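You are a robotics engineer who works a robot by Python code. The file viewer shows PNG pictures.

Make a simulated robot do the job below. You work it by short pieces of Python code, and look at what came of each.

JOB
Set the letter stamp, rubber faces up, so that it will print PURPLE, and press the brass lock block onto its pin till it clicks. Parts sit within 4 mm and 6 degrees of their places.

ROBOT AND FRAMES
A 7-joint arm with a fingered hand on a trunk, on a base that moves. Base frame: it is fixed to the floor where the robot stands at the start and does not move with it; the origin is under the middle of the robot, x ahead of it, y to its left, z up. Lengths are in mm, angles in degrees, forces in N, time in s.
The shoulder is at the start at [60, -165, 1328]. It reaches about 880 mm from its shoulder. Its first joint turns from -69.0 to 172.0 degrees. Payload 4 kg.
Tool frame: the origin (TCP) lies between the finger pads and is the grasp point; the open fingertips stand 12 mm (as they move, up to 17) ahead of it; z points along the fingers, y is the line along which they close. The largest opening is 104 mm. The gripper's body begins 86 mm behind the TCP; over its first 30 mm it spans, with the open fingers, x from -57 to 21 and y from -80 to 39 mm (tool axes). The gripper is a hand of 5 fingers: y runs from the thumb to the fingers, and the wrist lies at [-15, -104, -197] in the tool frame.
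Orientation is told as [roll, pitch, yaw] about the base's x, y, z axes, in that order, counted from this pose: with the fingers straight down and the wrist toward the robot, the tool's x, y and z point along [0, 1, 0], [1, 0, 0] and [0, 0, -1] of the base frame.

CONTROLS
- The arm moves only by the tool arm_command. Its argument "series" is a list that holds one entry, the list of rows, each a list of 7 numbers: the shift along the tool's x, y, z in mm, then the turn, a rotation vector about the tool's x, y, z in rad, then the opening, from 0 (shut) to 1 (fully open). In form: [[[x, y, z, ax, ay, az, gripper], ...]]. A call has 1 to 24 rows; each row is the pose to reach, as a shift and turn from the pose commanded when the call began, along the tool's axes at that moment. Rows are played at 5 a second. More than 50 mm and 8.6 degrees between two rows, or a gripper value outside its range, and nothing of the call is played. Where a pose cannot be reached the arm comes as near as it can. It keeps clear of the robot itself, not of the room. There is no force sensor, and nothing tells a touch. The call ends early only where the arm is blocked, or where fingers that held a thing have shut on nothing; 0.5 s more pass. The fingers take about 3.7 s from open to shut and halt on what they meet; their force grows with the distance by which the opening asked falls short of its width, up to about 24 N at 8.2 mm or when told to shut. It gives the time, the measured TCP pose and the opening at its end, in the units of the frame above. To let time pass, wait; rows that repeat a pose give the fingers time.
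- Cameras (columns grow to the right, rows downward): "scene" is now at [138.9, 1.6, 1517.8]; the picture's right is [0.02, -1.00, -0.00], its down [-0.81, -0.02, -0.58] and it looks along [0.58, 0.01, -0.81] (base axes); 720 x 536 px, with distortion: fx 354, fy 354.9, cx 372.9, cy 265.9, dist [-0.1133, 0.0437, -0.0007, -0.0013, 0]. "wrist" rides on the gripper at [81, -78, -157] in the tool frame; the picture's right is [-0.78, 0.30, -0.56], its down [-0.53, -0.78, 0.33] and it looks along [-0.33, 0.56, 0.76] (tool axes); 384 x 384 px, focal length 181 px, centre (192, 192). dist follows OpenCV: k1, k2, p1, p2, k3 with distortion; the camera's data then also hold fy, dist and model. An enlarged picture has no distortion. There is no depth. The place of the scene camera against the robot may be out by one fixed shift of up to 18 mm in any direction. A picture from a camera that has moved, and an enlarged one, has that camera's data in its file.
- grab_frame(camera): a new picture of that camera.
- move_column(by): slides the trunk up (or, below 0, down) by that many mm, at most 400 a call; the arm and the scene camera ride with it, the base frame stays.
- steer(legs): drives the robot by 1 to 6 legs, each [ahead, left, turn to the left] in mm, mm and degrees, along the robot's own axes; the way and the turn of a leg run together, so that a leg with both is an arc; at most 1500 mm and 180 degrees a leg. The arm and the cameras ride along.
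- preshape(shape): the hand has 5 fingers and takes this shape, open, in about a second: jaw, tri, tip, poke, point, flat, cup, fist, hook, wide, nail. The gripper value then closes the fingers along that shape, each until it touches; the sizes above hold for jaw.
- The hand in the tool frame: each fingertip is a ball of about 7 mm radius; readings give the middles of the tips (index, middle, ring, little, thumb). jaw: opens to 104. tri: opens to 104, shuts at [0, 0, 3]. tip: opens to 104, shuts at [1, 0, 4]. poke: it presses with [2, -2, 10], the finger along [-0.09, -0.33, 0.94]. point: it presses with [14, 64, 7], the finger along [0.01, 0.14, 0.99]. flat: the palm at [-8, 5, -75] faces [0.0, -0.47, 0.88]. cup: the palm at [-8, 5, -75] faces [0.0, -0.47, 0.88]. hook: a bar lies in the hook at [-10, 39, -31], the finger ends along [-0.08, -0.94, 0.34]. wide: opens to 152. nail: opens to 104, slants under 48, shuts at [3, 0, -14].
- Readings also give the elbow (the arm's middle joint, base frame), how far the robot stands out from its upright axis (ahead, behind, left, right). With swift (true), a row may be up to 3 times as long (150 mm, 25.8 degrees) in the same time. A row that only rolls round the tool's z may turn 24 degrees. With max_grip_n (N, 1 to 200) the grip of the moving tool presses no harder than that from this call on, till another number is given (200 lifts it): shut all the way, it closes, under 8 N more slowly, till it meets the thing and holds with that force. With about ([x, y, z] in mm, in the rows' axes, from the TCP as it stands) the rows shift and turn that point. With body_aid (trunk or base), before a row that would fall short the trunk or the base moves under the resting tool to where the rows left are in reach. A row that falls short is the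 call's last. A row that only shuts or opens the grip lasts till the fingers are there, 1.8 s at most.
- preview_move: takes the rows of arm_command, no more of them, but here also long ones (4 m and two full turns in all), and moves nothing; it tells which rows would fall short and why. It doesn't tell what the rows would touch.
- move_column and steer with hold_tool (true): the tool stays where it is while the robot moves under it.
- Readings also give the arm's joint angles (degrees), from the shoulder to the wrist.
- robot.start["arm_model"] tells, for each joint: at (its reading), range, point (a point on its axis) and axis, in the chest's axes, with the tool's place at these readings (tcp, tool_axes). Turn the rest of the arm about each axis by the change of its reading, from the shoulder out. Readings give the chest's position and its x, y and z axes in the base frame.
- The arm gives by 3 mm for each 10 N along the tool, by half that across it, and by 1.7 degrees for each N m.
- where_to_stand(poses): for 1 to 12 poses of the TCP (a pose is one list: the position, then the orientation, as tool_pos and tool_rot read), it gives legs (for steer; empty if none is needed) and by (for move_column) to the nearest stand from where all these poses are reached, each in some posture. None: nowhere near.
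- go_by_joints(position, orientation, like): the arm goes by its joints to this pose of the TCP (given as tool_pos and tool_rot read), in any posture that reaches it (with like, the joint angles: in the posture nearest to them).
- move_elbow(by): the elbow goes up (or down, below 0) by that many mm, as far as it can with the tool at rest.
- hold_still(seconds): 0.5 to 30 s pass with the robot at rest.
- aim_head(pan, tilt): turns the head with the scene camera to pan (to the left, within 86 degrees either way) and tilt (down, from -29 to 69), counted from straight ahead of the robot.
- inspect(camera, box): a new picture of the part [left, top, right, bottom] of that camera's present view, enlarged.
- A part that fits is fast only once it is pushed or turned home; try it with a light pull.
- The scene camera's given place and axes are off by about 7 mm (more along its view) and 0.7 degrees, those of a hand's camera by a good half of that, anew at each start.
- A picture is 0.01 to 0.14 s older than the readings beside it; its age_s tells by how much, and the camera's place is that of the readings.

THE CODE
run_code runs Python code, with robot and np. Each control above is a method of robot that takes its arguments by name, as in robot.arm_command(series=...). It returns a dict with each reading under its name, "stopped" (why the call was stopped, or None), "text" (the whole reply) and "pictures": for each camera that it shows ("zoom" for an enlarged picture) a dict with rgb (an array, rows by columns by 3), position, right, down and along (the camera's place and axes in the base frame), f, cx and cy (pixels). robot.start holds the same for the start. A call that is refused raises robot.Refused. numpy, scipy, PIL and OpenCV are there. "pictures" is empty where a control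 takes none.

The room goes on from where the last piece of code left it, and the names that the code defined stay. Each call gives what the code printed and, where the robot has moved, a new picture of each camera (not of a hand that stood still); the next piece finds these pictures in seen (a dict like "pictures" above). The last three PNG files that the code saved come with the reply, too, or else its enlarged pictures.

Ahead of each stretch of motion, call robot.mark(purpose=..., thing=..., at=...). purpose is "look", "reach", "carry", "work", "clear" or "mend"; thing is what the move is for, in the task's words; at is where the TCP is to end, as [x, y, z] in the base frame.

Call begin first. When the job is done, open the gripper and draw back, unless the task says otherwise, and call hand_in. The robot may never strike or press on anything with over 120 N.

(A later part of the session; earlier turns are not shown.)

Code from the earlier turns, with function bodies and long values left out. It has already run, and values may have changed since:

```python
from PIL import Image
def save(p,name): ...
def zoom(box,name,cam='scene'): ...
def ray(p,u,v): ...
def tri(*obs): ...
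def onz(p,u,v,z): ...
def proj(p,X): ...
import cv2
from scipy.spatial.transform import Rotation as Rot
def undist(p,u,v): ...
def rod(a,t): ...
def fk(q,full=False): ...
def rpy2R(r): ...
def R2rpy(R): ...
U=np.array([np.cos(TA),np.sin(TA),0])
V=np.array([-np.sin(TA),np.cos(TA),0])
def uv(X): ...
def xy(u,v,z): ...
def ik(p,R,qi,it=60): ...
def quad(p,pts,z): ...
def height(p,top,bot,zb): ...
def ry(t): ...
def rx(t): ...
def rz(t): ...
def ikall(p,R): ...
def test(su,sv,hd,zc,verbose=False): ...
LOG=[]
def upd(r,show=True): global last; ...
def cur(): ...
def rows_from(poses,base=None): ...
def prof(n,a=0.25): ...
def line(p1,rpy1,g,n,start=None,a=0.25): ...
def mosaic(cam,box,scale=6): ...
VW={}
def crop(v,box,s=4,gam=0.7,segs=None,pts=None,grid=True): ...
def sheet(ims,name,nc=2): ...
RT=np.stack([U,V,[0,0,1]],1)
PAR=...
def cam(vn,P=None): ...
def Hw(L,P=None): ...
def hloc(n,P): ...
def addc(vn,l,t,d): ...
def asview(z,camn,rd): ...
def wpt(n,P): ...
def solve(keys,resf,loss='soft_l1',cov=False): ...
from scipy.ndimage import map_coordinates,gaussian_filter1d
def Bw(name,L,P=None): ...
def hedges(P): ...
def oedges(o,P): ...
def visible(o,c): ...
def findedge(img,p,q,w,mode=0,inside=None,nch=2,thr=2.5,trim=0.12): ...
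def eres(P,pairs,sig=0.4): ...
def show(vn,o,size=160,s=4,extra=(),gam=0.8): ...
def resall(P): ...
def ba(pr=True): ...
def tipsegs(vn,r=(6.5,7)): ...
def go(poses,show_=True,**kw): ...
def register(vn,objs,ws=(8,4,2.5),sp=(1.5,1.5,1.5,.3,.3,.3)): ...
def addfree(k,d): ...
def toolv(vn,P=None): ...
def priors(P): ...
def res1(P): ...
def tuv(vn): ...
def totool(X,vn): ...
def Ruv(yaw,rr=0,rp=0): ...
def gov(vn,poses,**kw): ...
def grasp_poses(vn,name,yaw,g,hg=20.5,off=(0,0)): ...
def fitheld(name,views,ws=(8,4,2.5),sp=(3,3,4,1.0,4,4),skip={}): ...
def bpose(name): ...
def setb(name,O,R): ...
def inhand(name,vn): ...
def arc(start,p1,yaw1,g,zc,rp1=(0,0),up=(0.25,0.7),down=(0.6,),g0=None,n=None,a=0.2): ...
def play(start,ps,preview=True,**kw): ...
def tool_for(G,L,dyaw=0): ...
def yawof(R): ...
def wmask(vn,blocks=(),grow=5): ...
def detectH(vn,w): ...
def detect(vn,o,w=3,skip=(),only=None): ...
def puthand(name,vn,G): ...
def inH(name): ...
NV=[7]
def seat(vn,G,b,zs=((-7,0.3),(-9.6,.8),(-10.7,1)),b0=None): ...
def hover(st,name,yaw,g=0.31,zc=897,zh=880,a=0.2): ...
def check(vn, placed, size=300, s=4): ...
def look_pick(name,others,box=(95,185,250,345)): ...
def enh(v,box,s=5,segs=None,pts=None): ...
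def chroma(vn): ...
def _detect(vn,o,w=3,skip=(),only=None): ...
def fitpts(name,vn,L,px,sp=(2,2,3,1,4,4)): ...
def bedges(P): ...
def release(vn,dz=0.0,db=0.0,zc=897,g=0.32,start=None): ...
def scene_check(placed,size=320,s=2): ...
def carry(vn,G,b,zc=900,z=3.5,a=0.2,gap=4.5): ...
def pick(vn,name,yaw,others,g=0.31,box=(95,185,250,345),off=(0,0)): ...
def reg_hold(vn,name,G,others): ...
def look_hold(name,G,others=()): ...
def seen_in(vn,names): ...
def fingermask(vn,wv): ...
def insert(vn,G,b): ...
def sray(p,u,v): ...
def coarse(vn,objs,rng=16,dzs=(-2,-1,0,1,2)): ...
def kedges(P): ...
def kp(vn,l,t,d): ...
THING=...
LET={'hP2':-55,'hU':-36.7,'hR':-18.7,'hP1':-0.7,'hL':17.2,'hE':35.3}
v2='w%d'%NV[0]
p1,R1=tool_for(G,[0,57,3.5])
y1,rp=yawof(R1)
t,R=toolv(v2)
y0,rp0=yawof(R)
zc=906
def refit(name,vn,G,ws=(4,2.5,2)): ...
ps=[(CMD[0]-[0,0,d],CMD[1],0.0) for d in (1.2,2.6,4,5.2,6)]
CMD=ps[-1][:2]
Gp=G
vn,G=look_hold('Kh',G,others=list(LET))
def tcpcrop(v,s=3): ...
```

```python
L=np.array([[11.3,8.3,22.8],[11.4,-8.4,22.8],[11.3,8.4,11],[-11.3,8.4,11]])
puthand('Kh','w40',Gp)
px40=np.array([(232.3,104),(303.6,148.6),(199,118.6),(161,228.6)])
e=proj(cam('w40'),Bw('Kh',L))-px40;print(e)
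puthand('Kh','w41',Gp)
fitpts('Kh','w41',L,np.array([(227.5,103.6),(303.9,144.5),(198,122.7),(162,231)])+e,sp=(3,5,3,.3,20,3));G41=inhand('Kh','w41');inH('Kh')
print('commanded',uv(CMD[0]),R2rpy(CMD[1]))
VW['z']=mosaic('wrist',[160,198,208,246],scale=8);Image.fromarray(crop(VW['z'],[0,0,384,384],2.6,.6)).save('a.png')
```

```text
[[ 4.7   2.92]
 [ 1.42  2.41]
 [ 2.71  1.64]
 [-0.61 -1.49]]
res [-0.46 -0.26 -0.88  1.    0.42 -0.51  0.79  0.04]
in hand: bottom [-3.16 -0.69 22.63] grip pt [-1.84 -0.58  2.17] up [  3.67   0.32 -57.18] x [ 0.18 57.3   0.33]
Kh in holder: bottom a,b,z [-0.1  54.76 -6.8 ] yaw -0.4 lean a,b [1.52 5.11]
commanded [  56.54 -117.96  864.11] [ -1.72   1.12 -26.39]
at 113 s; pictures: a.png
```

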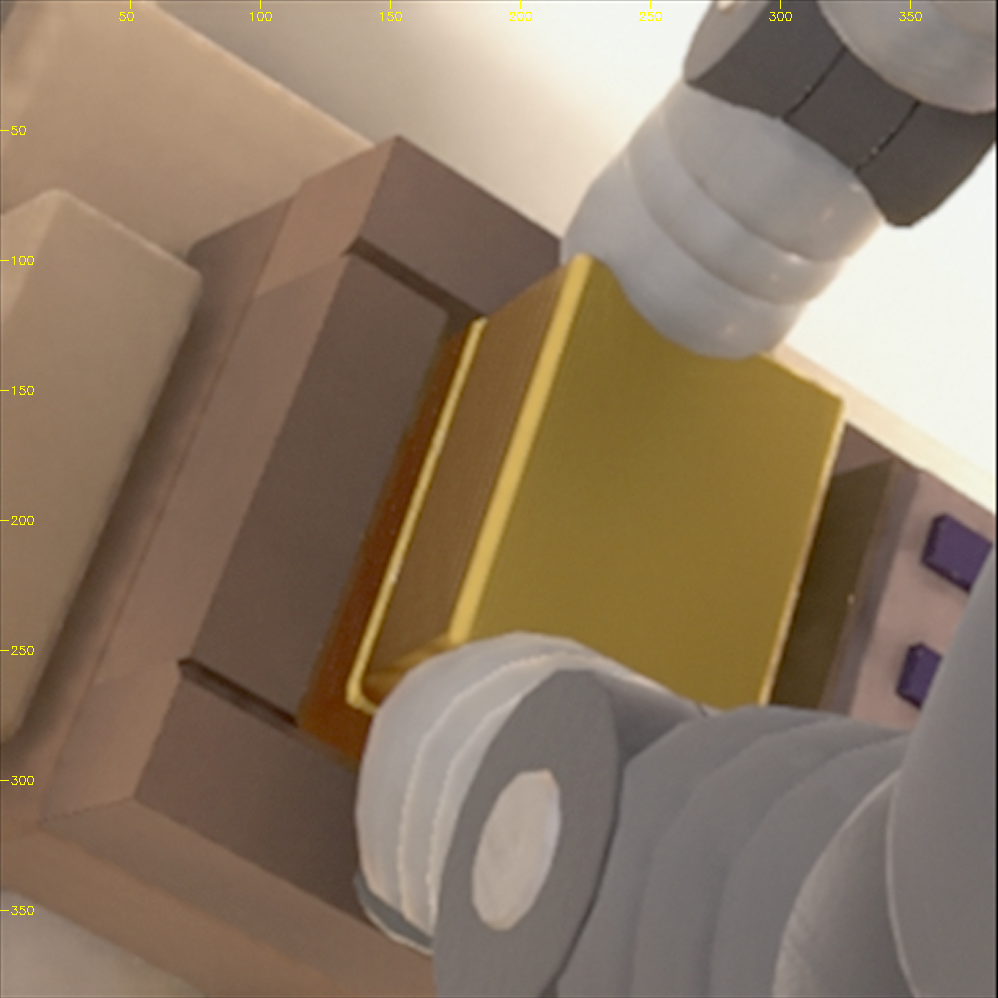

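```python
ps=[(CMD[0]-[0,0,d]-V*s_-U*s_*0.1,CMD[1],0.0) for s_,d in ((1,0),(2,0.3),(2.6,0.8),(2.8,1.5))]
robot.mark(purpose='work',thing=THING,at=[float(x) for x in ps[-1][0]])
play(CMD,ps);CMD=ps[-1][:2]
vn,G=look_hold('Kh',Gp,others=list(LET))
sheet([tcpcrop('w41'),tcpcrop(vn)],'b.png');print('commanded',uv(CMD[0]))
```

```text
stopped None t 113.8 pos [612.9, 226.6, 867.8] uv [  57.1  -115.01  867.8 ] rot [-1.4, 1.0, -26.8] w 17.3
  q [-5.9, 9.9, -35.1, 111.4, -31.5, -96.7, 78.6] elbow uv [ -80. -442. 1028.] chest [231.9, 176.4, 1365.3] tips [[0.0, 15.1, 4.3], [-8.5, -3.0, -58.0], [-24.3, -4.5, -66.0], [-37.1, -4.7, -70.9], [0.2, -17.3, 2.3]]
   ["joints allow a turn about the tool's z of: [50.0, -320.0]"]
w42 [-2.64  0.61  0.5  -0.07  0.01  0.11] med 0.4 n 21 out 0
Kh u v yaw z rx ry [  55.4  -117.32   -0.34  845.88    2.49   -4.2 ] +- [0.41 0.65 0.7  0.02 2.36 1.07] med 0.39 n 12 out 2
in hand: bottom [-0.28 -0.58 22.68] grip pt [-1.65 -2.39  2.31] up [ -3.83  -5.08 -56.95] x [ 0.02 57.07 -5.09]
Kh in holder: bottom a,b,z [ 0.23 56.95 -7.58] yaw -0.37 lean a,b [-4.19 -2.5 ]
w42 tool [  56.35 -116.54  868.53   -1.3     0.91   -0.65]
commanded [  56.26 -120.76  862.61]
at 114 s; pictures: scene, wrist, a.png, b.png
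```

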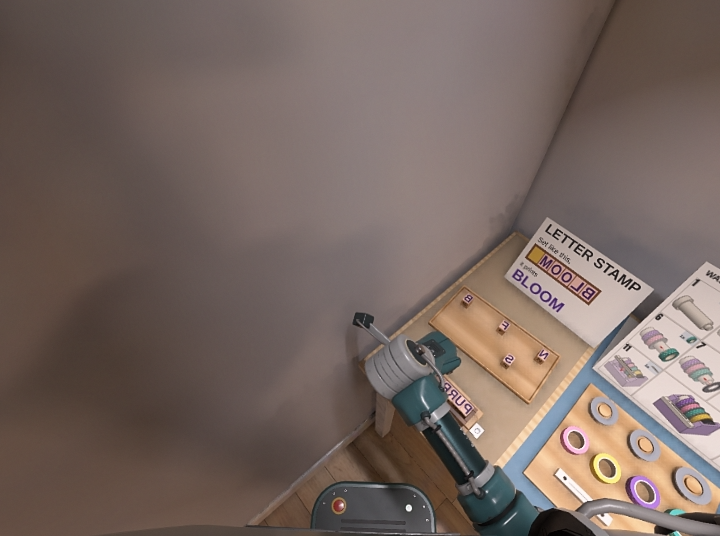

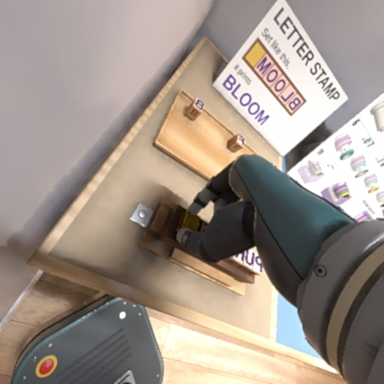

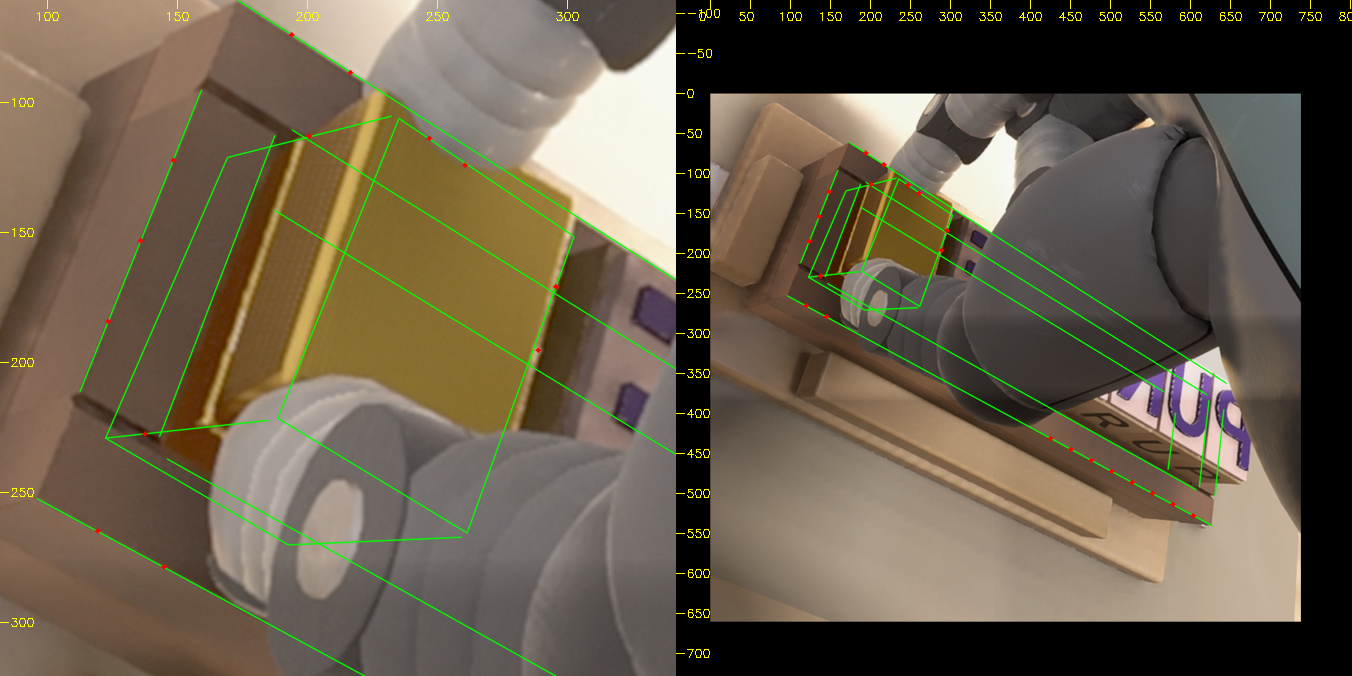

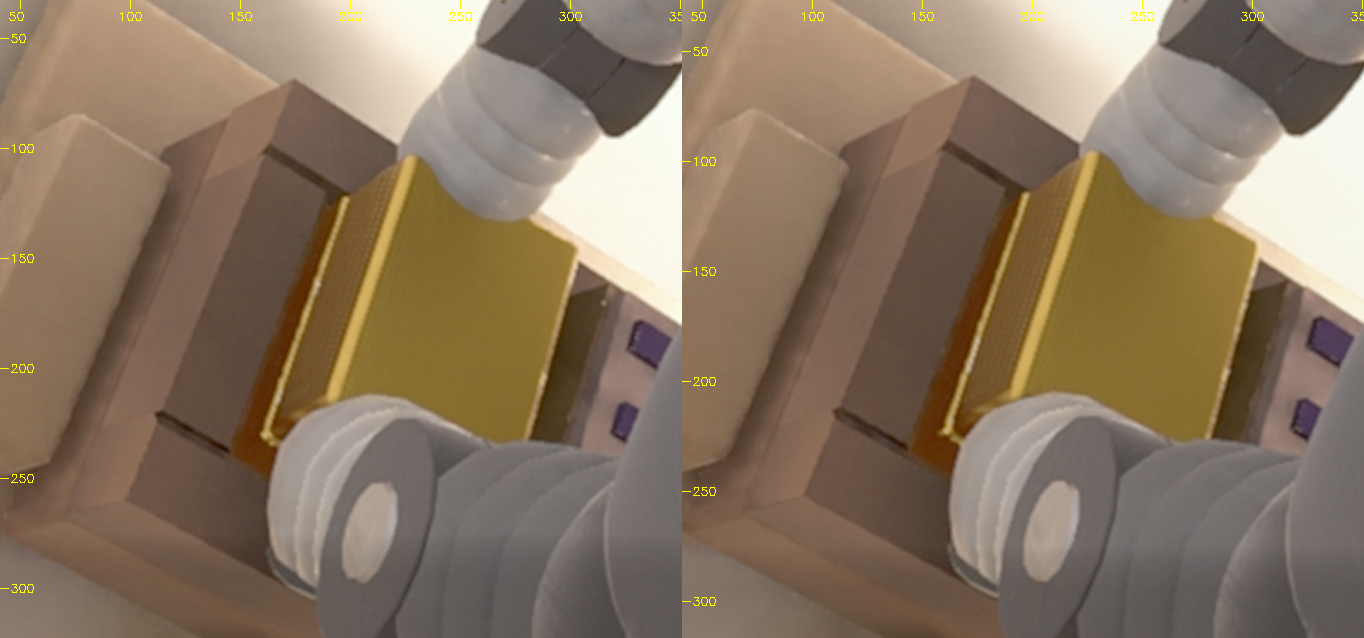

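```python
sheet([crop(VW['w4'],[540,95,660,195],5.3,.6),crop(VW['w3'],[370,100,490,200],5.3,.6),crop(VW['w13'],[220,190,340,320],4.9,.6),crop(VW['w6'],[650,620,770,720],5.3,.7)],'a.png')
def Hl(X): return (RT@rz(np.radians(PAR['H'][2]))).T@(X-Hw([0,0,0]))
X,e=tri((cam('w4'),564.5,123),(cam('w3'),402,146),(cam('s3'),184,588.5),(cam('w1'),359,148.5));print('rib end inner top',Hl(X),e)
```

```text
rib end inner top [-9.64 45.23 -5.83] [0.08, 0.11, 0.13, 0.05]
at 114 s; pictures: a.png
```

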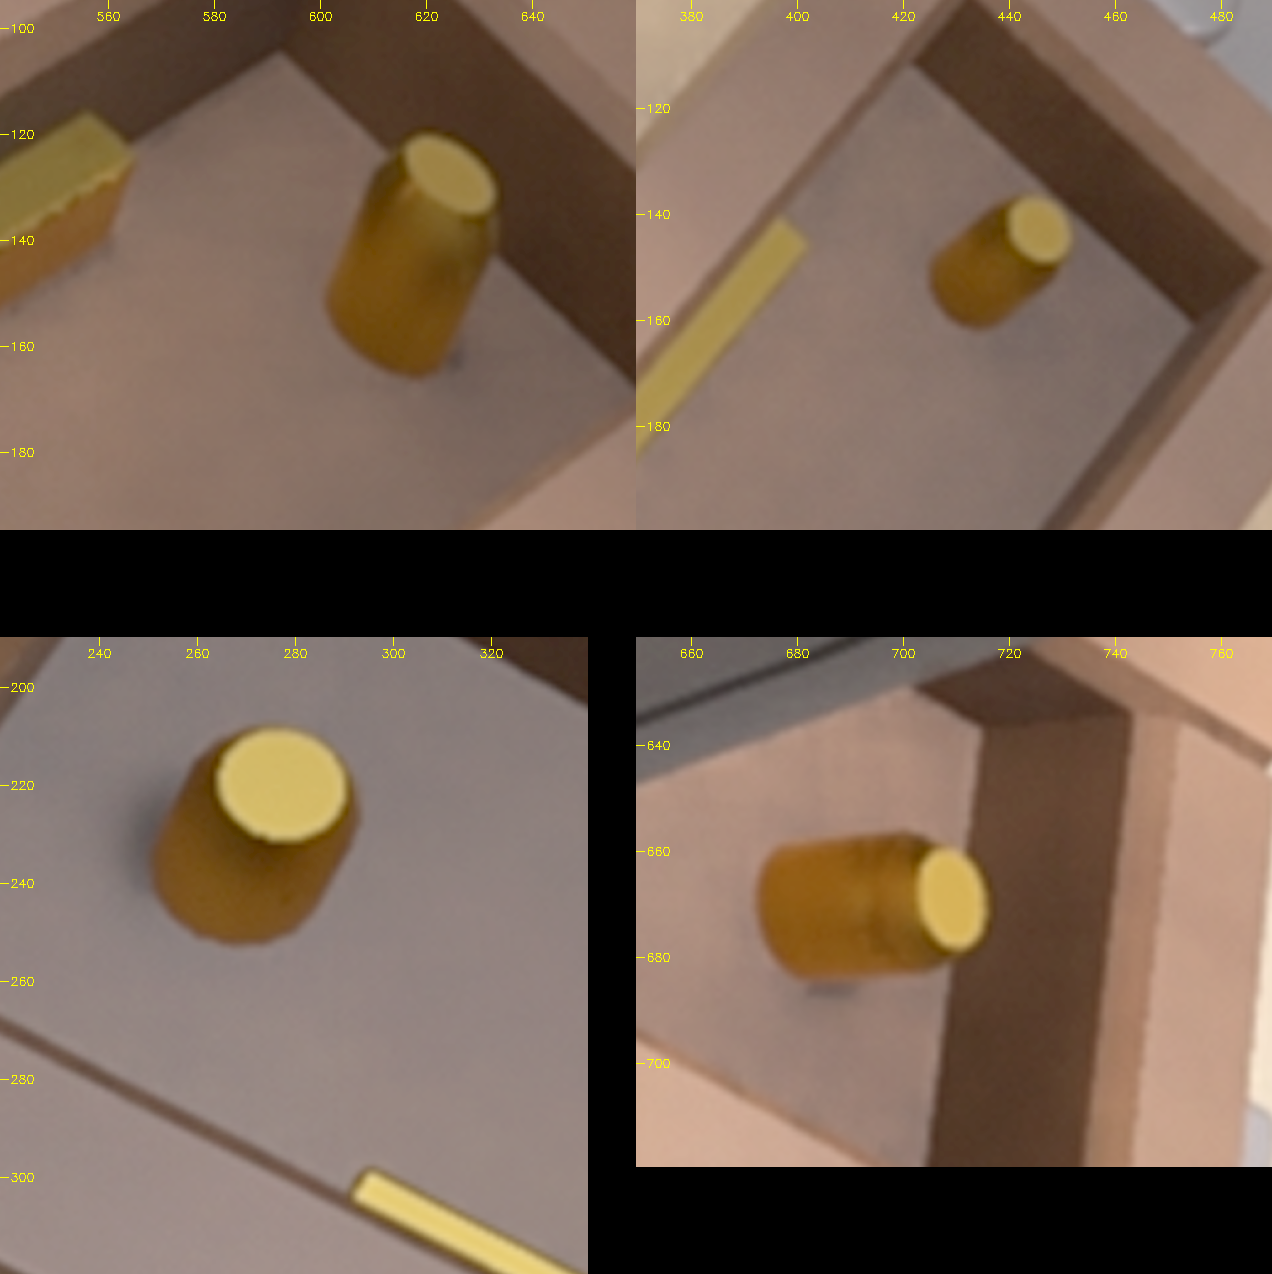

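```python
import matplotlib
```

```text
Traceback (most recent call last):
  File "code67", line 2, in <module>
    import matplotlib
ModuleNotFoundError: No module named 'matplotlib'
at 114 s; pictures: none, as the robot has not moved
```

```python
def strip(v):
    w=VW[v];o=np.array([w['cx']-30,w['cy']+175]);t=np.array([-0.352,0.936]);n=np.array([t[1],-t[0]])
    ss=np.arange(-75,50,1/2);oo=np.arange(-130,130,1/5);Gd=o+ss[:,None,None]*t+oo[None,:,None]*n
    I=np.stack([map_coordinates(w['rgb'][...,k],[Gd[...,1],Gd[...,0]],order=3,output=float) for k in range(3)],-1)
    I=(255*np.clip(I/255,0,1)**.7).astype(np.uint8).copy()
    for x in range(0,1300,50): cv2.line(I,(x,146),(x,154),(0,255,255),1)
    return I
sheet([strip(v) for v in('w39','w40','w41','w42')],'a.png',1)
for l in LOG[-5:]: print(l['t'],l['chest position'],l['chest axes'][2],l['joint angles'])
```

```text
105.3 [232.2, 171.7, 1365.8] [0.0003, -0.0031, 1.0] [-61.8, 45.3, -17.2, 127.6, -38.5, -63.2, 109.8]
109.7 [232.9, 174.6, 1364.1] [0.0013, -0.0011, 1.0] [-5.8, 10.2, -35.5, 113.8, -31.4, -98.2, 78.0]
111.5 [233.9, 173.7, 1364.4] [0.0008, -0.0006, 1.0] [-5.6, 9.9, -35.2, 111.7, -31.5, -97.7, 78.2]
112.7 [231.5, 175.9, 1365.3] [0.0003, -0.0004, 1.0] [-5.5, 9.7, -35.1, 111.1, -31.5, -97.1, 78.5]
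113.8 [231.9, 176.4, 1365.3] [0.0006, 0.0, 1.0] [-5.9, 9.9, -35.1, 111.4, -31.5, -96.7, 78.6]
at 114 s; pictures: a.png
```

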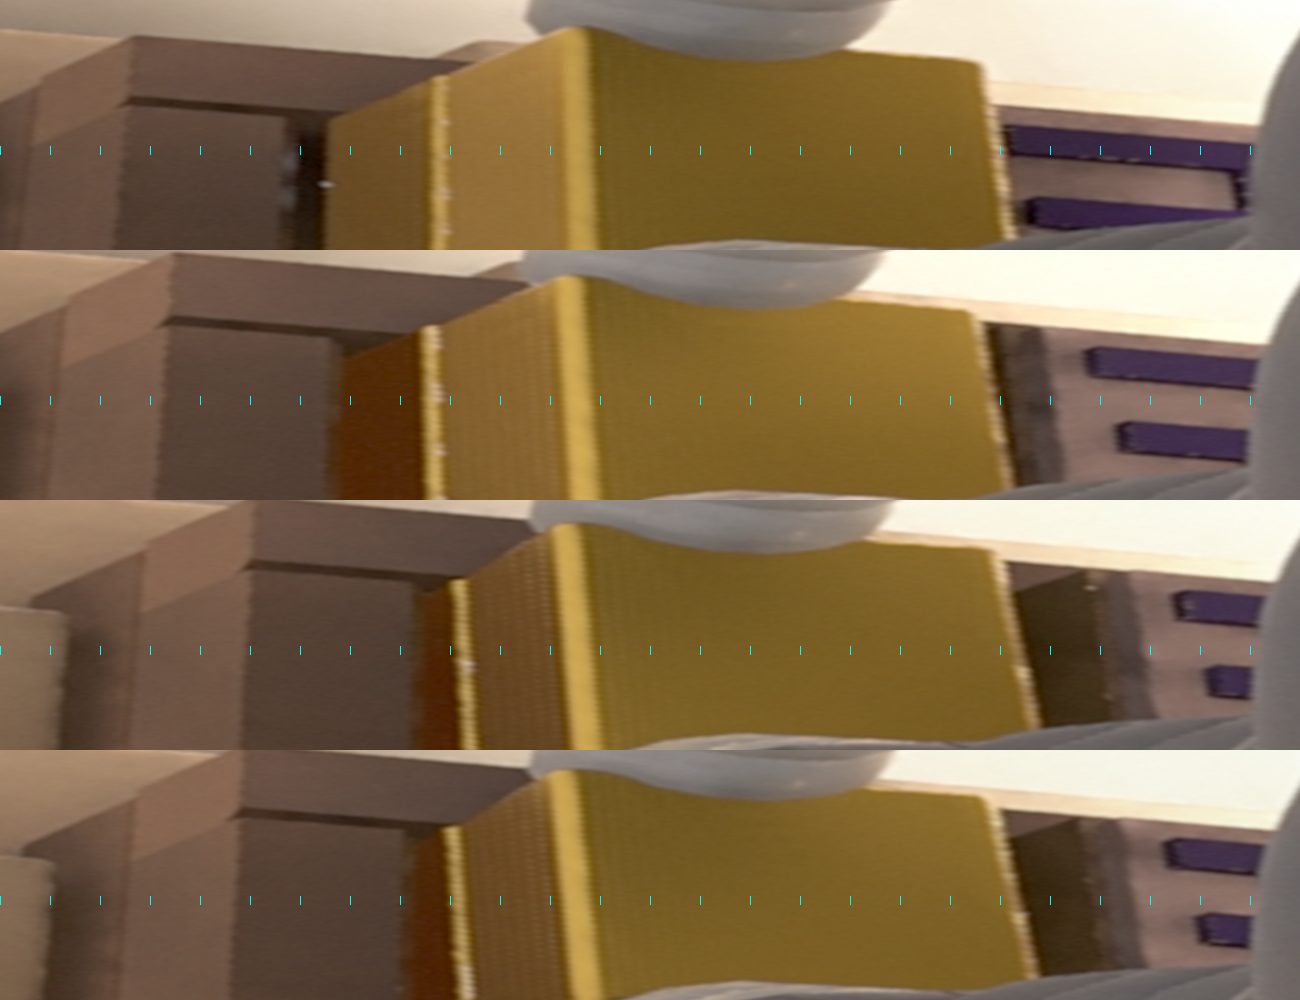

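```python
def unstrip(v,X,Y):
    w=VW[v];o=np.array([w['cx']-30,w['cy']+175]);t=np.array([-0.352,0.936]);n=np.array([t[1],-t[0]])
    return o+((Y%250)/2-75)*t+(X/5-130)*n
LO={'w39':dict(seam=[(439,80),(441,245)],bev=[(576,35),(583,245)],right=[(986,68),(1015,230)],back=[(860,50),(975,60)],vert=[(335,118),(555,33)],bot=[(329,125),(325,245)]),
'w40':dict(seam=[(432,329),(437,495)],bev=[(571,284),(583,495)],right=[(981,318),(1014,485)],back=[(860,301),(970,310)],vert=[(350,357),(550,283)]),
'w41':dict(seam=[(459,583),(473,745)],bev=[(566,532),(588,745)],right=[(1002,558),(1042,725)],back=[(880,541),(990,548)],vert=[(472,575),(548,531)]),
'w42':dict(seam=[(450,830),(465,995)],bev=[(564,778),(587,995)],right=[(998,805),(1039,975)],back=[(880,788),(985,795)],vert=[(465,821),(545,777)])}
sheet([strip('w38'),strip('w39')],'a.png',1)
def klines(q):
    hs,zb,yr=q
    return dict(seam=[[-11,8.55,hs],[11,8.55,hs]],bev=[[-11,8.35,zb],[11,8.35,zb]],right=[[-11,yr,22.85],[11,yr,22.85]],back=[[11.55,-8,22.85],[11.55,8,22.85]],vert=[[11.65,8.55,0],[11.65,8.55,22]],bot=[[-11,8.65,0],[11,8.65,0]])
def lres(v,P):
    r=[];c=cam(v);KL=klines(P['kq'])
    for k,pts in LO[v].items():
        E=proj(c,Bw('Kh',KL[k],P));t=E[1]-E[0];t/=np.linalg.norm(t)
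        for p in pts: d=unstrip(v,*p)-E[0];r.append((t[0]*d[1]-t[1]*d[0])/0.4)
    return np.array(r)
PAR['kq']=np.array([10.3,22.8,-8.55])
Rg=np.array([[0.2,57.29,-1.12],[0,0,0],[-1.72,-1.12,-57.26]]).T/57.3;Rg[:,1]=np.cross(Rg[:,2],Rg[:,0]);u_,_,w_=np.linalg.svd(Rg);G39=(np.array([-0.74,-0.92,22.7]),u_@w_)
puthand('Kh','w39',G39);b0=PAR['b_Kh'].copy()
s,sd=solve(['kq','b_Kh'],lambda P:np.r_[lres('w39',P),(P['b_Kh']-b0)/[.3,.3,.5,.02,.3,.5]]);print(PAR['kq'],s.fun.round(1));G39=inhand('Kh','w39');inH('Kh')
gp=G39[0]+G39[1]@[0,0,19.7]
def fitlock(v):
    puthand('Kh',v,G39);t,R=toolv(v)
    s,sd=solve(['b_Kh'],lambda P:np.r_[lres(v,P),(R.T@(Bw('Kh',[0,0,19.7],P)-t)-gp)/[.5,.4,.7],P['b_Kh'][5]/2]);print(v,s.fun.round(1),sd['b_Kh']);inhand('Kh',v);inH('Kh');print('   front right foot',Hl(Bw('Kh',[-11.7,-8.65,0])))
for v in('w40','w41','w42'): fitlock(v)
```

```text
[10.44 21.86 -8.43] [-0.5  0.4  0.3 -0.3 -1.2  1.1 -0.5 -0.9 -0.2 -2.2  0.8  0.6 -0.5 -0.1  0.7 -0.  -1.   0.7]
in hand: bottom [-0.77 -1.07 22.7 ] grip pt [-1.27 -1.34  2.21] up [ -1.41  -0.77 -57.28] x [ 0.55 57.29 -0.79]
Kh in holder: bottom a,b,z [-1.71 56.89  5.18] yaw 0.36 lean a,b [ 0.27 -0.92]
w40 [ 0.4  0.9 -0.  -0.6 -0.2  1.9 -1.1 -0.8 -0.8 -2.6  0.4 -0.2 -0.1  0.1] [0.3  0.25 0.51 0.39 0.37 0.81]
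in hand: bottom [-0.26 -1.12 22.66] grip pt [-1.1  -1.43  2.18] up [ -2.34  -0.86 -57.25] x [ 1.18 57.28 -0.91]
Kh in holder: bottom a,b,z [-0.39 55.13 -4.58] yaw 0.52 lean a,b [ 0.22 -0.47]
   front right foot [-12.01  46.37  -4.61]
w41 [-0.3  0.5 -0.  -0.6  1.   1.6 -0.2 -1.3 -0.4 -2.5  0.5 -0.2 -2.5  1.1] [0.47 0.27 0.57 0.48 0.37 1.35]
in hand: bottom [-2.61 -1.74 20.89] grip pt [-0.93 -1.4   0.46] up [  4.7    0.95 -57.1 ] x [ 1.31 57.28  1.06]
Kh in holder: bottom a,b,z [-1.1  55.35 -5.05] yaw 0.72 lean a,b [2.15 6.13]
   front right foot [-12.65  46.61  -3.67]
w42 [-0.7  0.3  0.1 -0.7  1.3  1.6 -0.2 -0.9 -0.2 -2.1  1.3  0.  -3.2  1.2] [0.48 0.29 0.6  0.52 0.37 1.35]
in hand: bottom [-1.78 -1.82 20.41] grip pt [-0.53 -1.3  -0.05] up [  3.49   1.45 -57.18] x [ 1.19 57.27  1.52]
Kh in holder: bottom a,b,z [-0.99 55.52 -5.26] yaw 0.66 lean a,b [2.4  4.76]
   front right foot [-12.55  46.76  -4.04]
at 114 s; pictures: a.png
```

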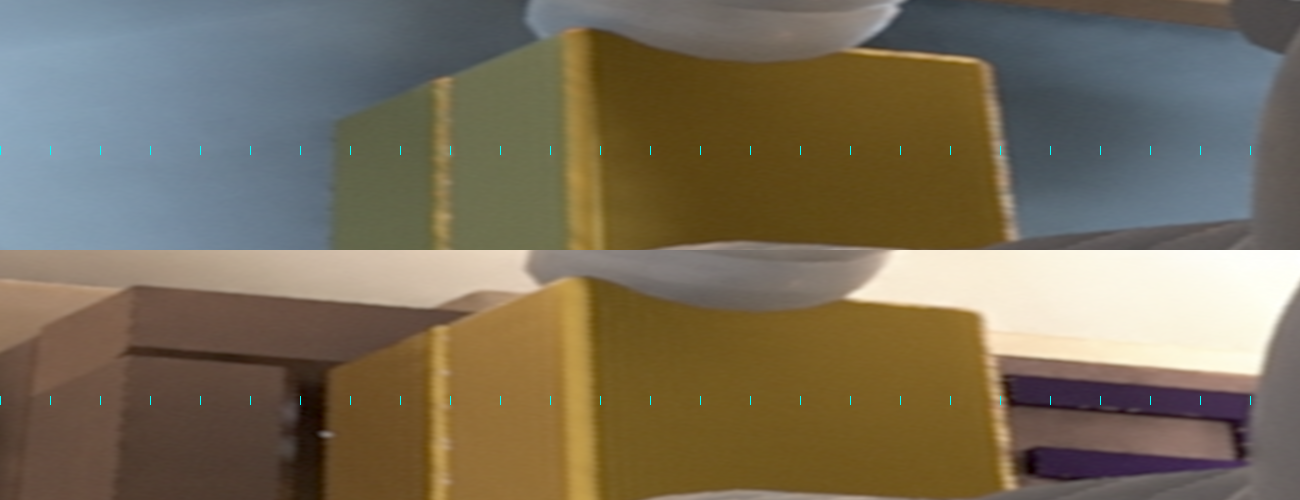

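```python
fitlock('w42');G42=inhand('Kh','w42')
Rg=G39[1].copy();Rg=Rot.from_rotvec(np.radians([0,-5.0,0])).as_matrix()@Rg;G42=(gp+[0.3,0,0]-Rg@[0,0,19.7],Rg);print(G42[0],Rg[:,2]*57.3)
p1,R1=tool_for(G42,[0.1,55.0,-4.3]);print(uv(p1),R2rpy(R1))
from scipy.spatial.transform import Slerp
sl=Slerp([0,1],Rot.from_matrix([CMD[1],R1]))
ps=[(CMD[0]+(p1-CMD[0])*[k2,k2,k1],sl(k2).as_matrix(),0.0) for k1,k2 in ((.3,.05),(.65,.3),(.9,.7),(1,1))]
robot.mark(purpose='mend',thing=THING,at=[float(x) for x in p1])
play(CMD,ps);CMD=ps[-1][:2]
vn,G=look_hold('Kh',G42,others=list(LET))
sheet([strip(v) for v in('w40','w42',vn)],'b.png',1)
```

```text
w42 [-0.7  0.3  0.1 -0.7  1.3  1.6 -0.2 -0.9 -0.2 -2.1  1.3  0.  -3.2  1.2] [0.48 0.29 0.6  0.52 0.37 1.35]
in hand: bottom [-1.78 -1.82 20.41] grip pt [-0.53 -1.3  -0.05] up [  3.49   1.45 -57.18] x [ 1.19 57.27  1.52]
Kh in holder: bottom a,b,z [-0.99 55.52 -5.26] yaw 0.66 lean a,b [2.4  4.76]
   front right foot [-12.55  46.76  -4.04]
in hand: bottom [-1.78 -1.82 20.41] grip pt [-0.53 -1.3  -0.05] up [  3.49   1.45 -57.18] x [ 1.19 57.27  1.52]
[-2.18 -1.07 22.67] [  3.59  -0.77 -57.18]
[  56.65 -118.54  871.91] [  3.59   0.77 -26.73]
stopped None t 114.8 pos [612.1, 222.1, 871.7] uv [  58.35 -119.41  871.7 ] rot [3.2, 1.0, -27.0] w 16.9
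  q [-8.4, 11.4, -34.1, 114.1, -30.9, -92.8, 81.2] elbow uv [ -85. -458. 1030.] chest [233.0, 174.5, 1363.2] tips [[0.0, 15.1, 4.3], [-8.5, -3.0, -58.0], [-24.3, -4.5, -66.0], [-37.1, -4.7, -70.9], [0.2, -17.3, 2.3]]
   ["joints allow a turn about the tool's z of: [50.0, -340.0]"]
w43 [-3.81 -1.41 -0.05 -0.08  0.07  0.34] med 0.35 n 22 out 1
Kh u v yaw z rx ry [  54.62 -122.37    0.23  848.69    3.25    2.41] +- [0.31 0.26 0.26 0.02 1.01 1.23] med 0.37 n 17 out 1
in hand: bottom [-1.68 -1.45 22.71] grip pt [-1.66 -0.97  2.21] up [  0.07   1.33 -57.28] x [ 0.97 57.28  1.33]
Kh in holder: bottom a,b,z [-0.54 51.91 -4.77] yaw 0.52 lean a,b [ 2.42 -3.24]
w43 tool [  56.52 -122.01  871.42    3.29    1.12   -0.68]
at 115 s; pictures: scene, wrist, a.png, b.png
```

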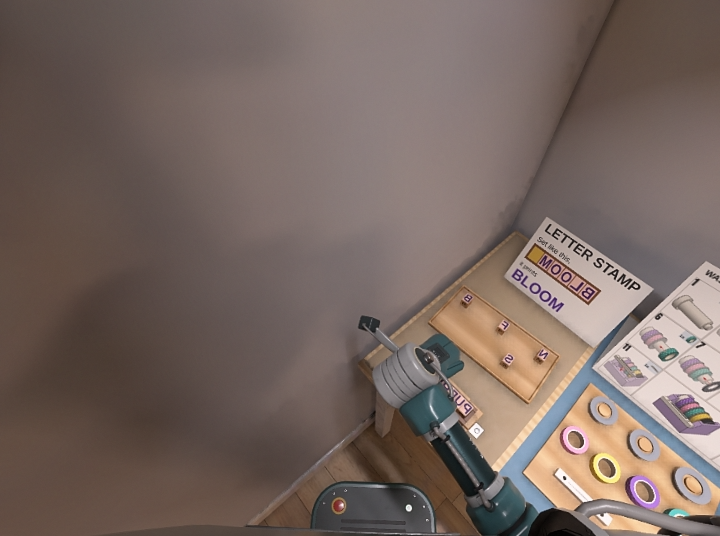

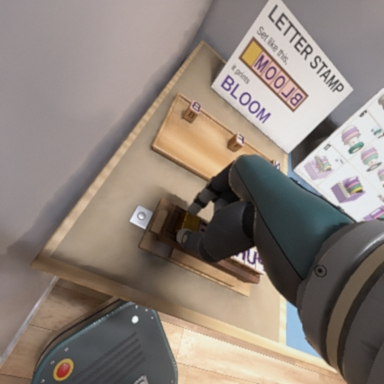

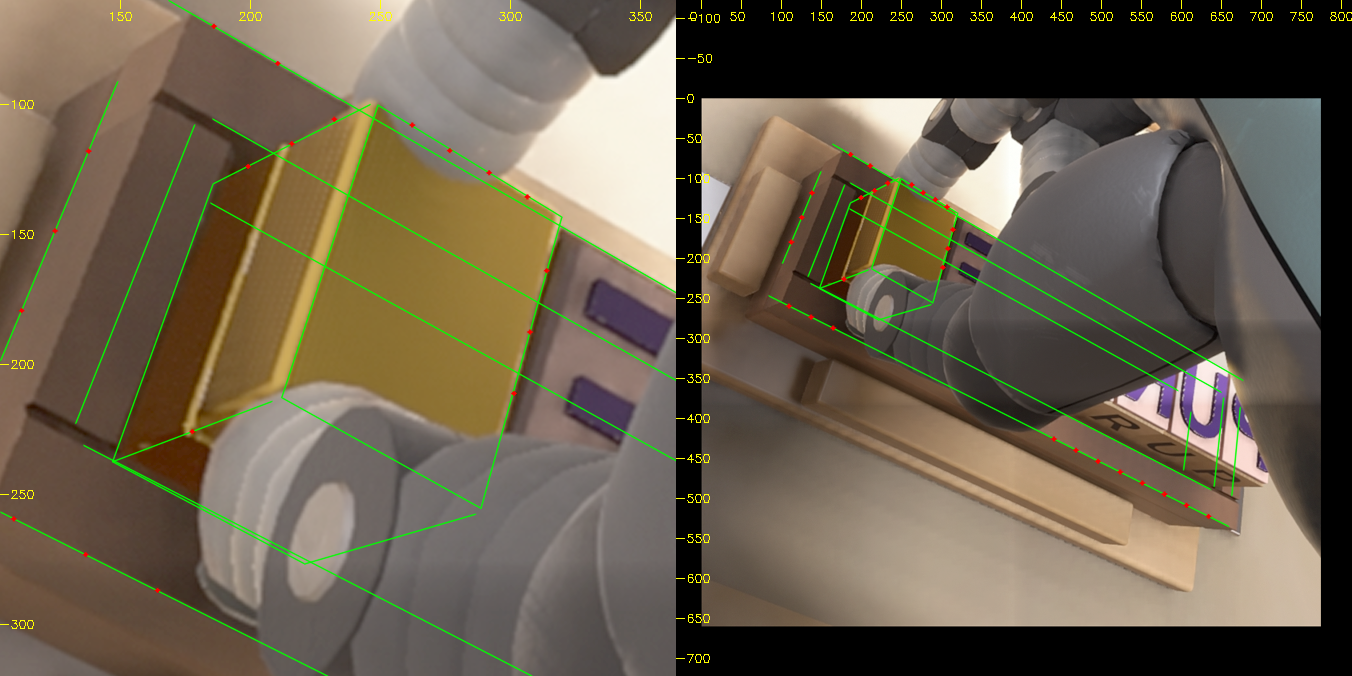

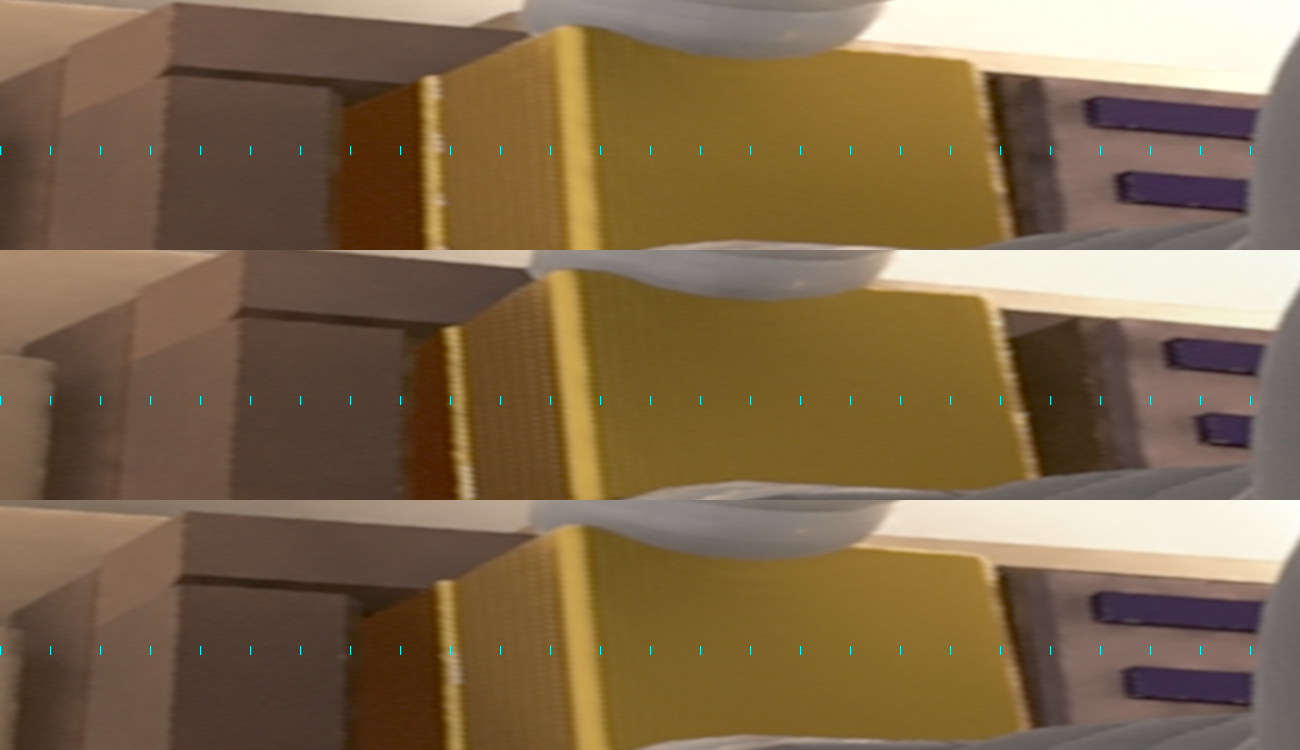

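```python
def reg_from(vn,tool_guess,name='Kh',G=None):
    PAR['v_'+vn]=np.zeros(6);PAR['v_'+vn][:3]=tool_guess-toolv(vn)[0]
    puthand(name,vn,G);wmask(vn,[name,*LET],2)
def reg_corner(vn,pts):
    s,sd=solve(['v_'+vn],lambda P:np.concatenate([(proj(cam(vn,P),Hw(hloc(n,P),P))-unstrip(vn,*p))/1.0 for n,p in pts.items()]+[P['v_'+vn]/[1.2,1.2,.6,.15,.15,.15]]))
    puthand('Kh',vn,G42);wmask(vn,['Kh',*LET],2);register(vn,['H'],(3,2.5,2),sp=(1.2,1.2,.6,.15,.15,.15));print('tool',tuv(vn))
reg_corner('w43',dict(o_BL=(185,512),eo_BL=(177,585)))
LO['w43']=dict(seam=[(444,584),(457,745)],bev=[(571,533),(590,745)],right=[(994,563),(1029,725)],back=[(870,547),(980,554)],vert=[(370,613),(552,532)])
fitlock('w43')
Image.fromarray(show('w43','Kh',300,3,['H'],gam=.6)).save('a.png')
```

```text
w43 [-2.48  1.23  0.02 -0.    0.05  0.37] med 0.39 n 23 out 0
tool [  56.55 -118.79  871.37    3.37    1.13   -0.65]
w43 [-0.7  0.8  0.2 -0.6  0.9  1.1 -1.1 -0.4 -0.3 -2.8  0.2 -0.4 -1.3  0.5] [0.32 0.24 0.47 0.45 0.37 0.83]
in hand: bottom [-1.43 -1.47 21.82] grip pt [-1.13 -1.48  1.32] up [  0.82  -0.02 -57.29] x [ 1.55 57.28  0.  ]
Kh in holder: bottom a,b,z [-0.52 55.37 -3.92] yaw 1.05 lean a,b [ 1.09 -2.56]
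   front right foot [-12.07  46.51  -4.1 ]
at 115 s; pictures: a.png
```

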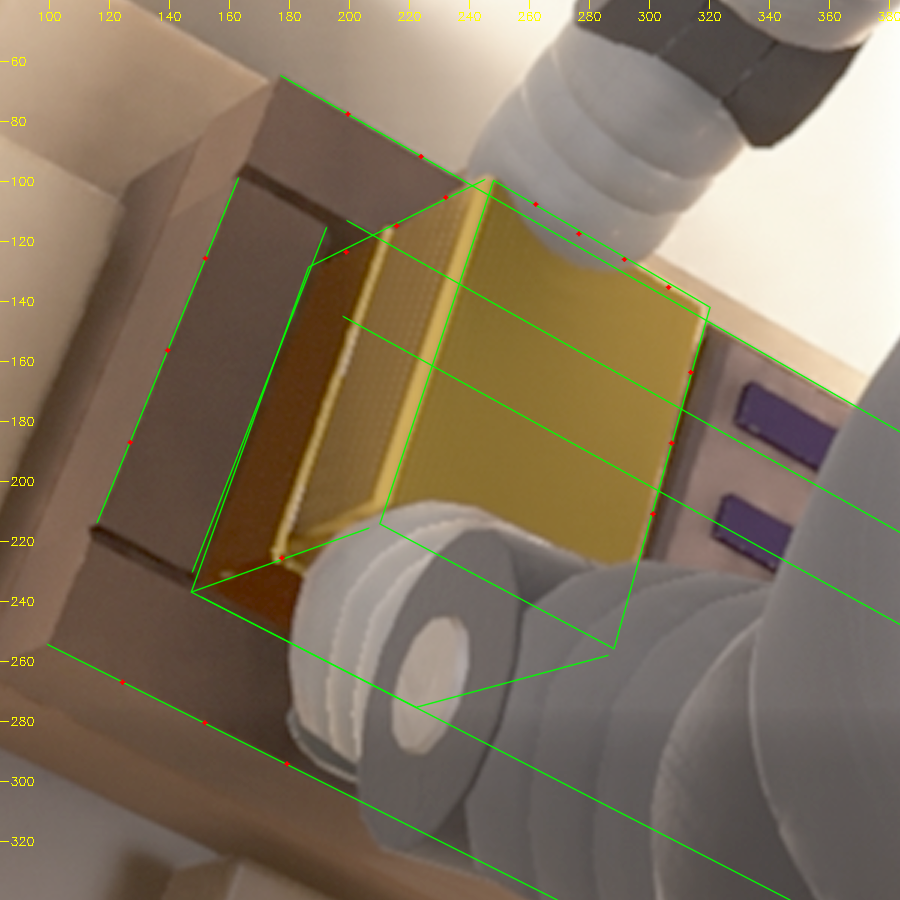

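```python
def look_lock():
    vn='w%d'%NV[0];NV[0]+=1
    VW[vn]=mosaic('wrist',[135,180,265,295]);PAR['v_'+vn]=np.zeros(6)
    # start from a template match of the holder's back left corner against w43
    c0=cam('w43');X=Hw(hloc('i_BL',PAR));p0=np.round(proj(c0,X)).astype(int)
    g=lambda im:cv2.cvtColor(im,cv2.COLOR_RGB2GRAY).astype(np.float32)
    T_=g(VW['w43']['rgb'])[p0[1]-42:p0[1]+30,p0[0]-30:p0[0]+25];p=np.round(proj(cam(vn),X)).astype(int)
    I=np.pad(g(VW[vn]['rgb']),80,'edge')[p[1]+80-42-25:p[1]+80+30+25,p[0]+80-30-25:p[0]+80+25+25]
    m=cv2.matchTemplate(I,T_,cv2.TM_CCOEFF_NORMED);j=np.unravel_index(m.argmax(),m.shape);px=p+[j[1]-25,j[0]-25]
    solve(['v_'+vn],lambda P:np.r_[proj(cam(vn,P),X)-px,P['v_'+vn]/[1.2,1.2,.6,.15,.15,.15]])
    puthand('Kh',vn,G39);wmask(vn,['Kh',*LET],2);register(vn,['H'],(3,2.5,2),sp=(1.2,1.2,.6,.15,.15,.15));print('match',m.max(),'tool',tuv(vn),'cmd',uv(CMD[0]),R2rpy(CMD[1]))
    return vn
ps=[(CMD[0]-[0,0,d]-V*0.12*d,CMD[1],0.0) for d in (1.2,2.8,4.6,6.2,7.5)]
robot.mark(purpose='work',thing=THING,at=[float(x) for x in ps[-1][0]])
play(CMD,ps);CMD=ps[-1][:2]
vn=look_lock()
sheet([strip(v) for v in('w42','w43',vn)],'a.png',1);sheet([tcpcrop('w43'),tcpcrop(vn)],'b.png')
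```

```text
stopped None t 116.0 pos [612.0, 223.5, 868.6] uv [  57.65 -118.19  868.6 ] rot [3.5, 0.9, -27.0] w 17.1
  q [-8.6, 11.4, -34.0, 113.7, -31.0, -92.0, 81.7] elbow uv [ -80. -458. 1029.] chest [232.4, 174.8, 1363.6] tips [[0.0, 15.1, 4.3], [-8.5, -3.0, -58.0], [-24.3, -4.5, -66.0], [-37.1, -4.7, -70.9], [0.2, -17.3, 2.3]]
   ["joints allow a turn about the tool's z of: [50.0, -340.0]"]
w44 [-0.4   0.37  0.14 -0.05  0.01  0.25] med 0.31 n 22 out 0
match 0.991162 tool [  56.53 -117.8   869.43    3.68    0.97   -0.81] cmd [  56.65 -119.44  864.41] [  3.59   0.77 -26.73]
at 116 s; pictures: scene, wrist, a.png, b.png
```

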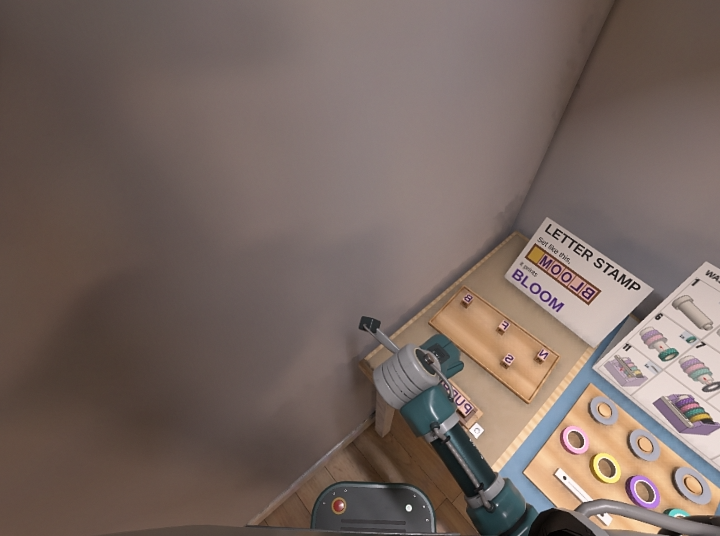

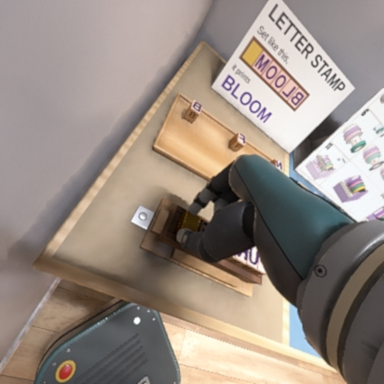

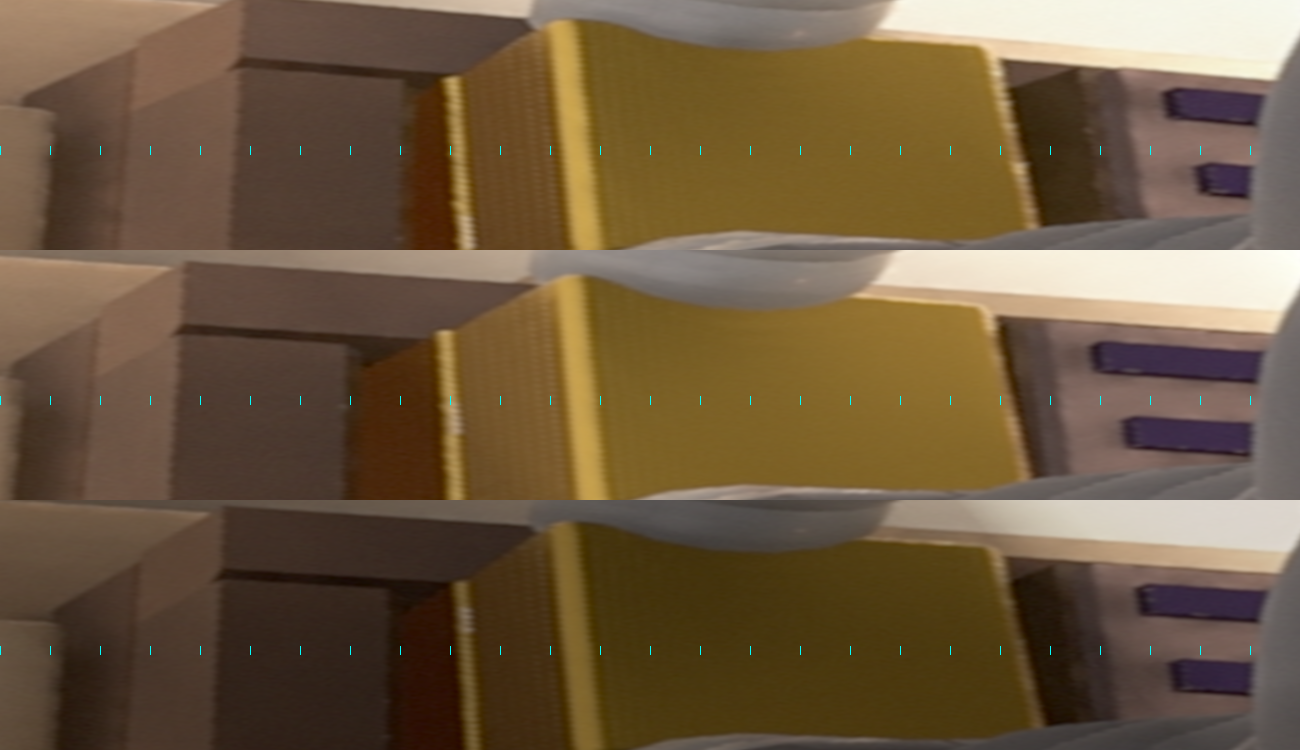

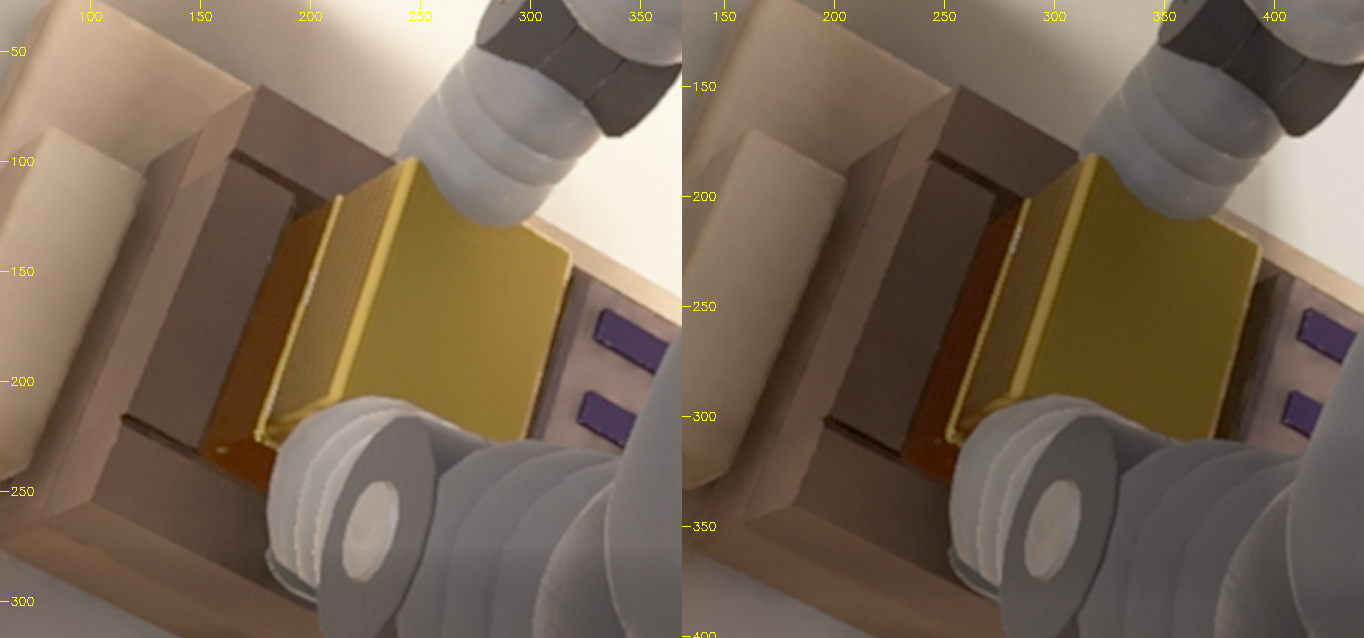

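```python
LO['w44']=dict(seam=[(462,584),(472,745)],bev=[(566,530),(587,745)],right=[(1003,557),(1042,720)],back=[(880,540),(985,546)],vert=[(415,606),(550,528)])
fitlock('w44')
ps=[(CMD[0]-[0,0,d]-V*0.35*d,CMD[1],0.0) for d in (1.2,2.6,3.8,4.5)]
robot.mark(purpose='work',thing=THING,at=[float(x) for x in ps[-1][0]])
play(CMD,ps);CMD=ps[-1][:2]
vn=look_lock()
sheet([strip(v) for v in('w43','w44',vn)],'a.png',1);sheet([tcpcrop('w44'),tcpcrop(vn)],'b.png')
```

```text
w44 [ 0.2 -0.2 -0.2 -0.3  0.8  2.2 -0.5 -0.6 -0.2 -3.2  0.6 -0.1 -2.7  0.9] [0.36 0.23 0.42 0.49 0.35 0.9 ]
in hand: bottom [-2.64 -1.65 20.73] grip pt [-0.86 -1.37  0.31] up [  4.97   0.79 -57.08] x [ 1.15 57.28  0.89]
Kh in holder: bottom a,b,z [-0.65 55.2  -4.85] yaw 0.56 lean a,b [1.77 1.28]
   front right foot [-12.26  46.44  -4.3 ]
stopped None t 117.1 pos [611.9, 223.8, 866.9] uv [  57.42 -117.97  866.9 ] rot [4.0, 0.8, -26.9] w 17.4
  q [-8.8, 11.6, -33.9, 113.5, -30.9, -91.3, 81.9] elbow uv [ -83. -460. 1027.] chest [231.9, 175.2, 1363.5] tips [[0.0, 15.1, 4.3], [-8.5, -3.0, -58.0], [-24.3, -4.5, -66.0], [-37.1, -4.7, -70.9], [0.2, -17.3, 2.3]]
   ["joints allow a turn about the tool's z of: [60.0, -340.0]"]
w45 [-0.71  1.   -0.37  0.04  0.09  0.25] med 0.29 n 22 out 0
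match 0.988037 tool [  56.73 -117.6   867.99    3.95    0.96   -0.67] cmd [  56.65 -121.01  859.91] [  3.59   0.77 -26.73]
at 117 s; pictures: scene, wrist, a.png, b.png
```

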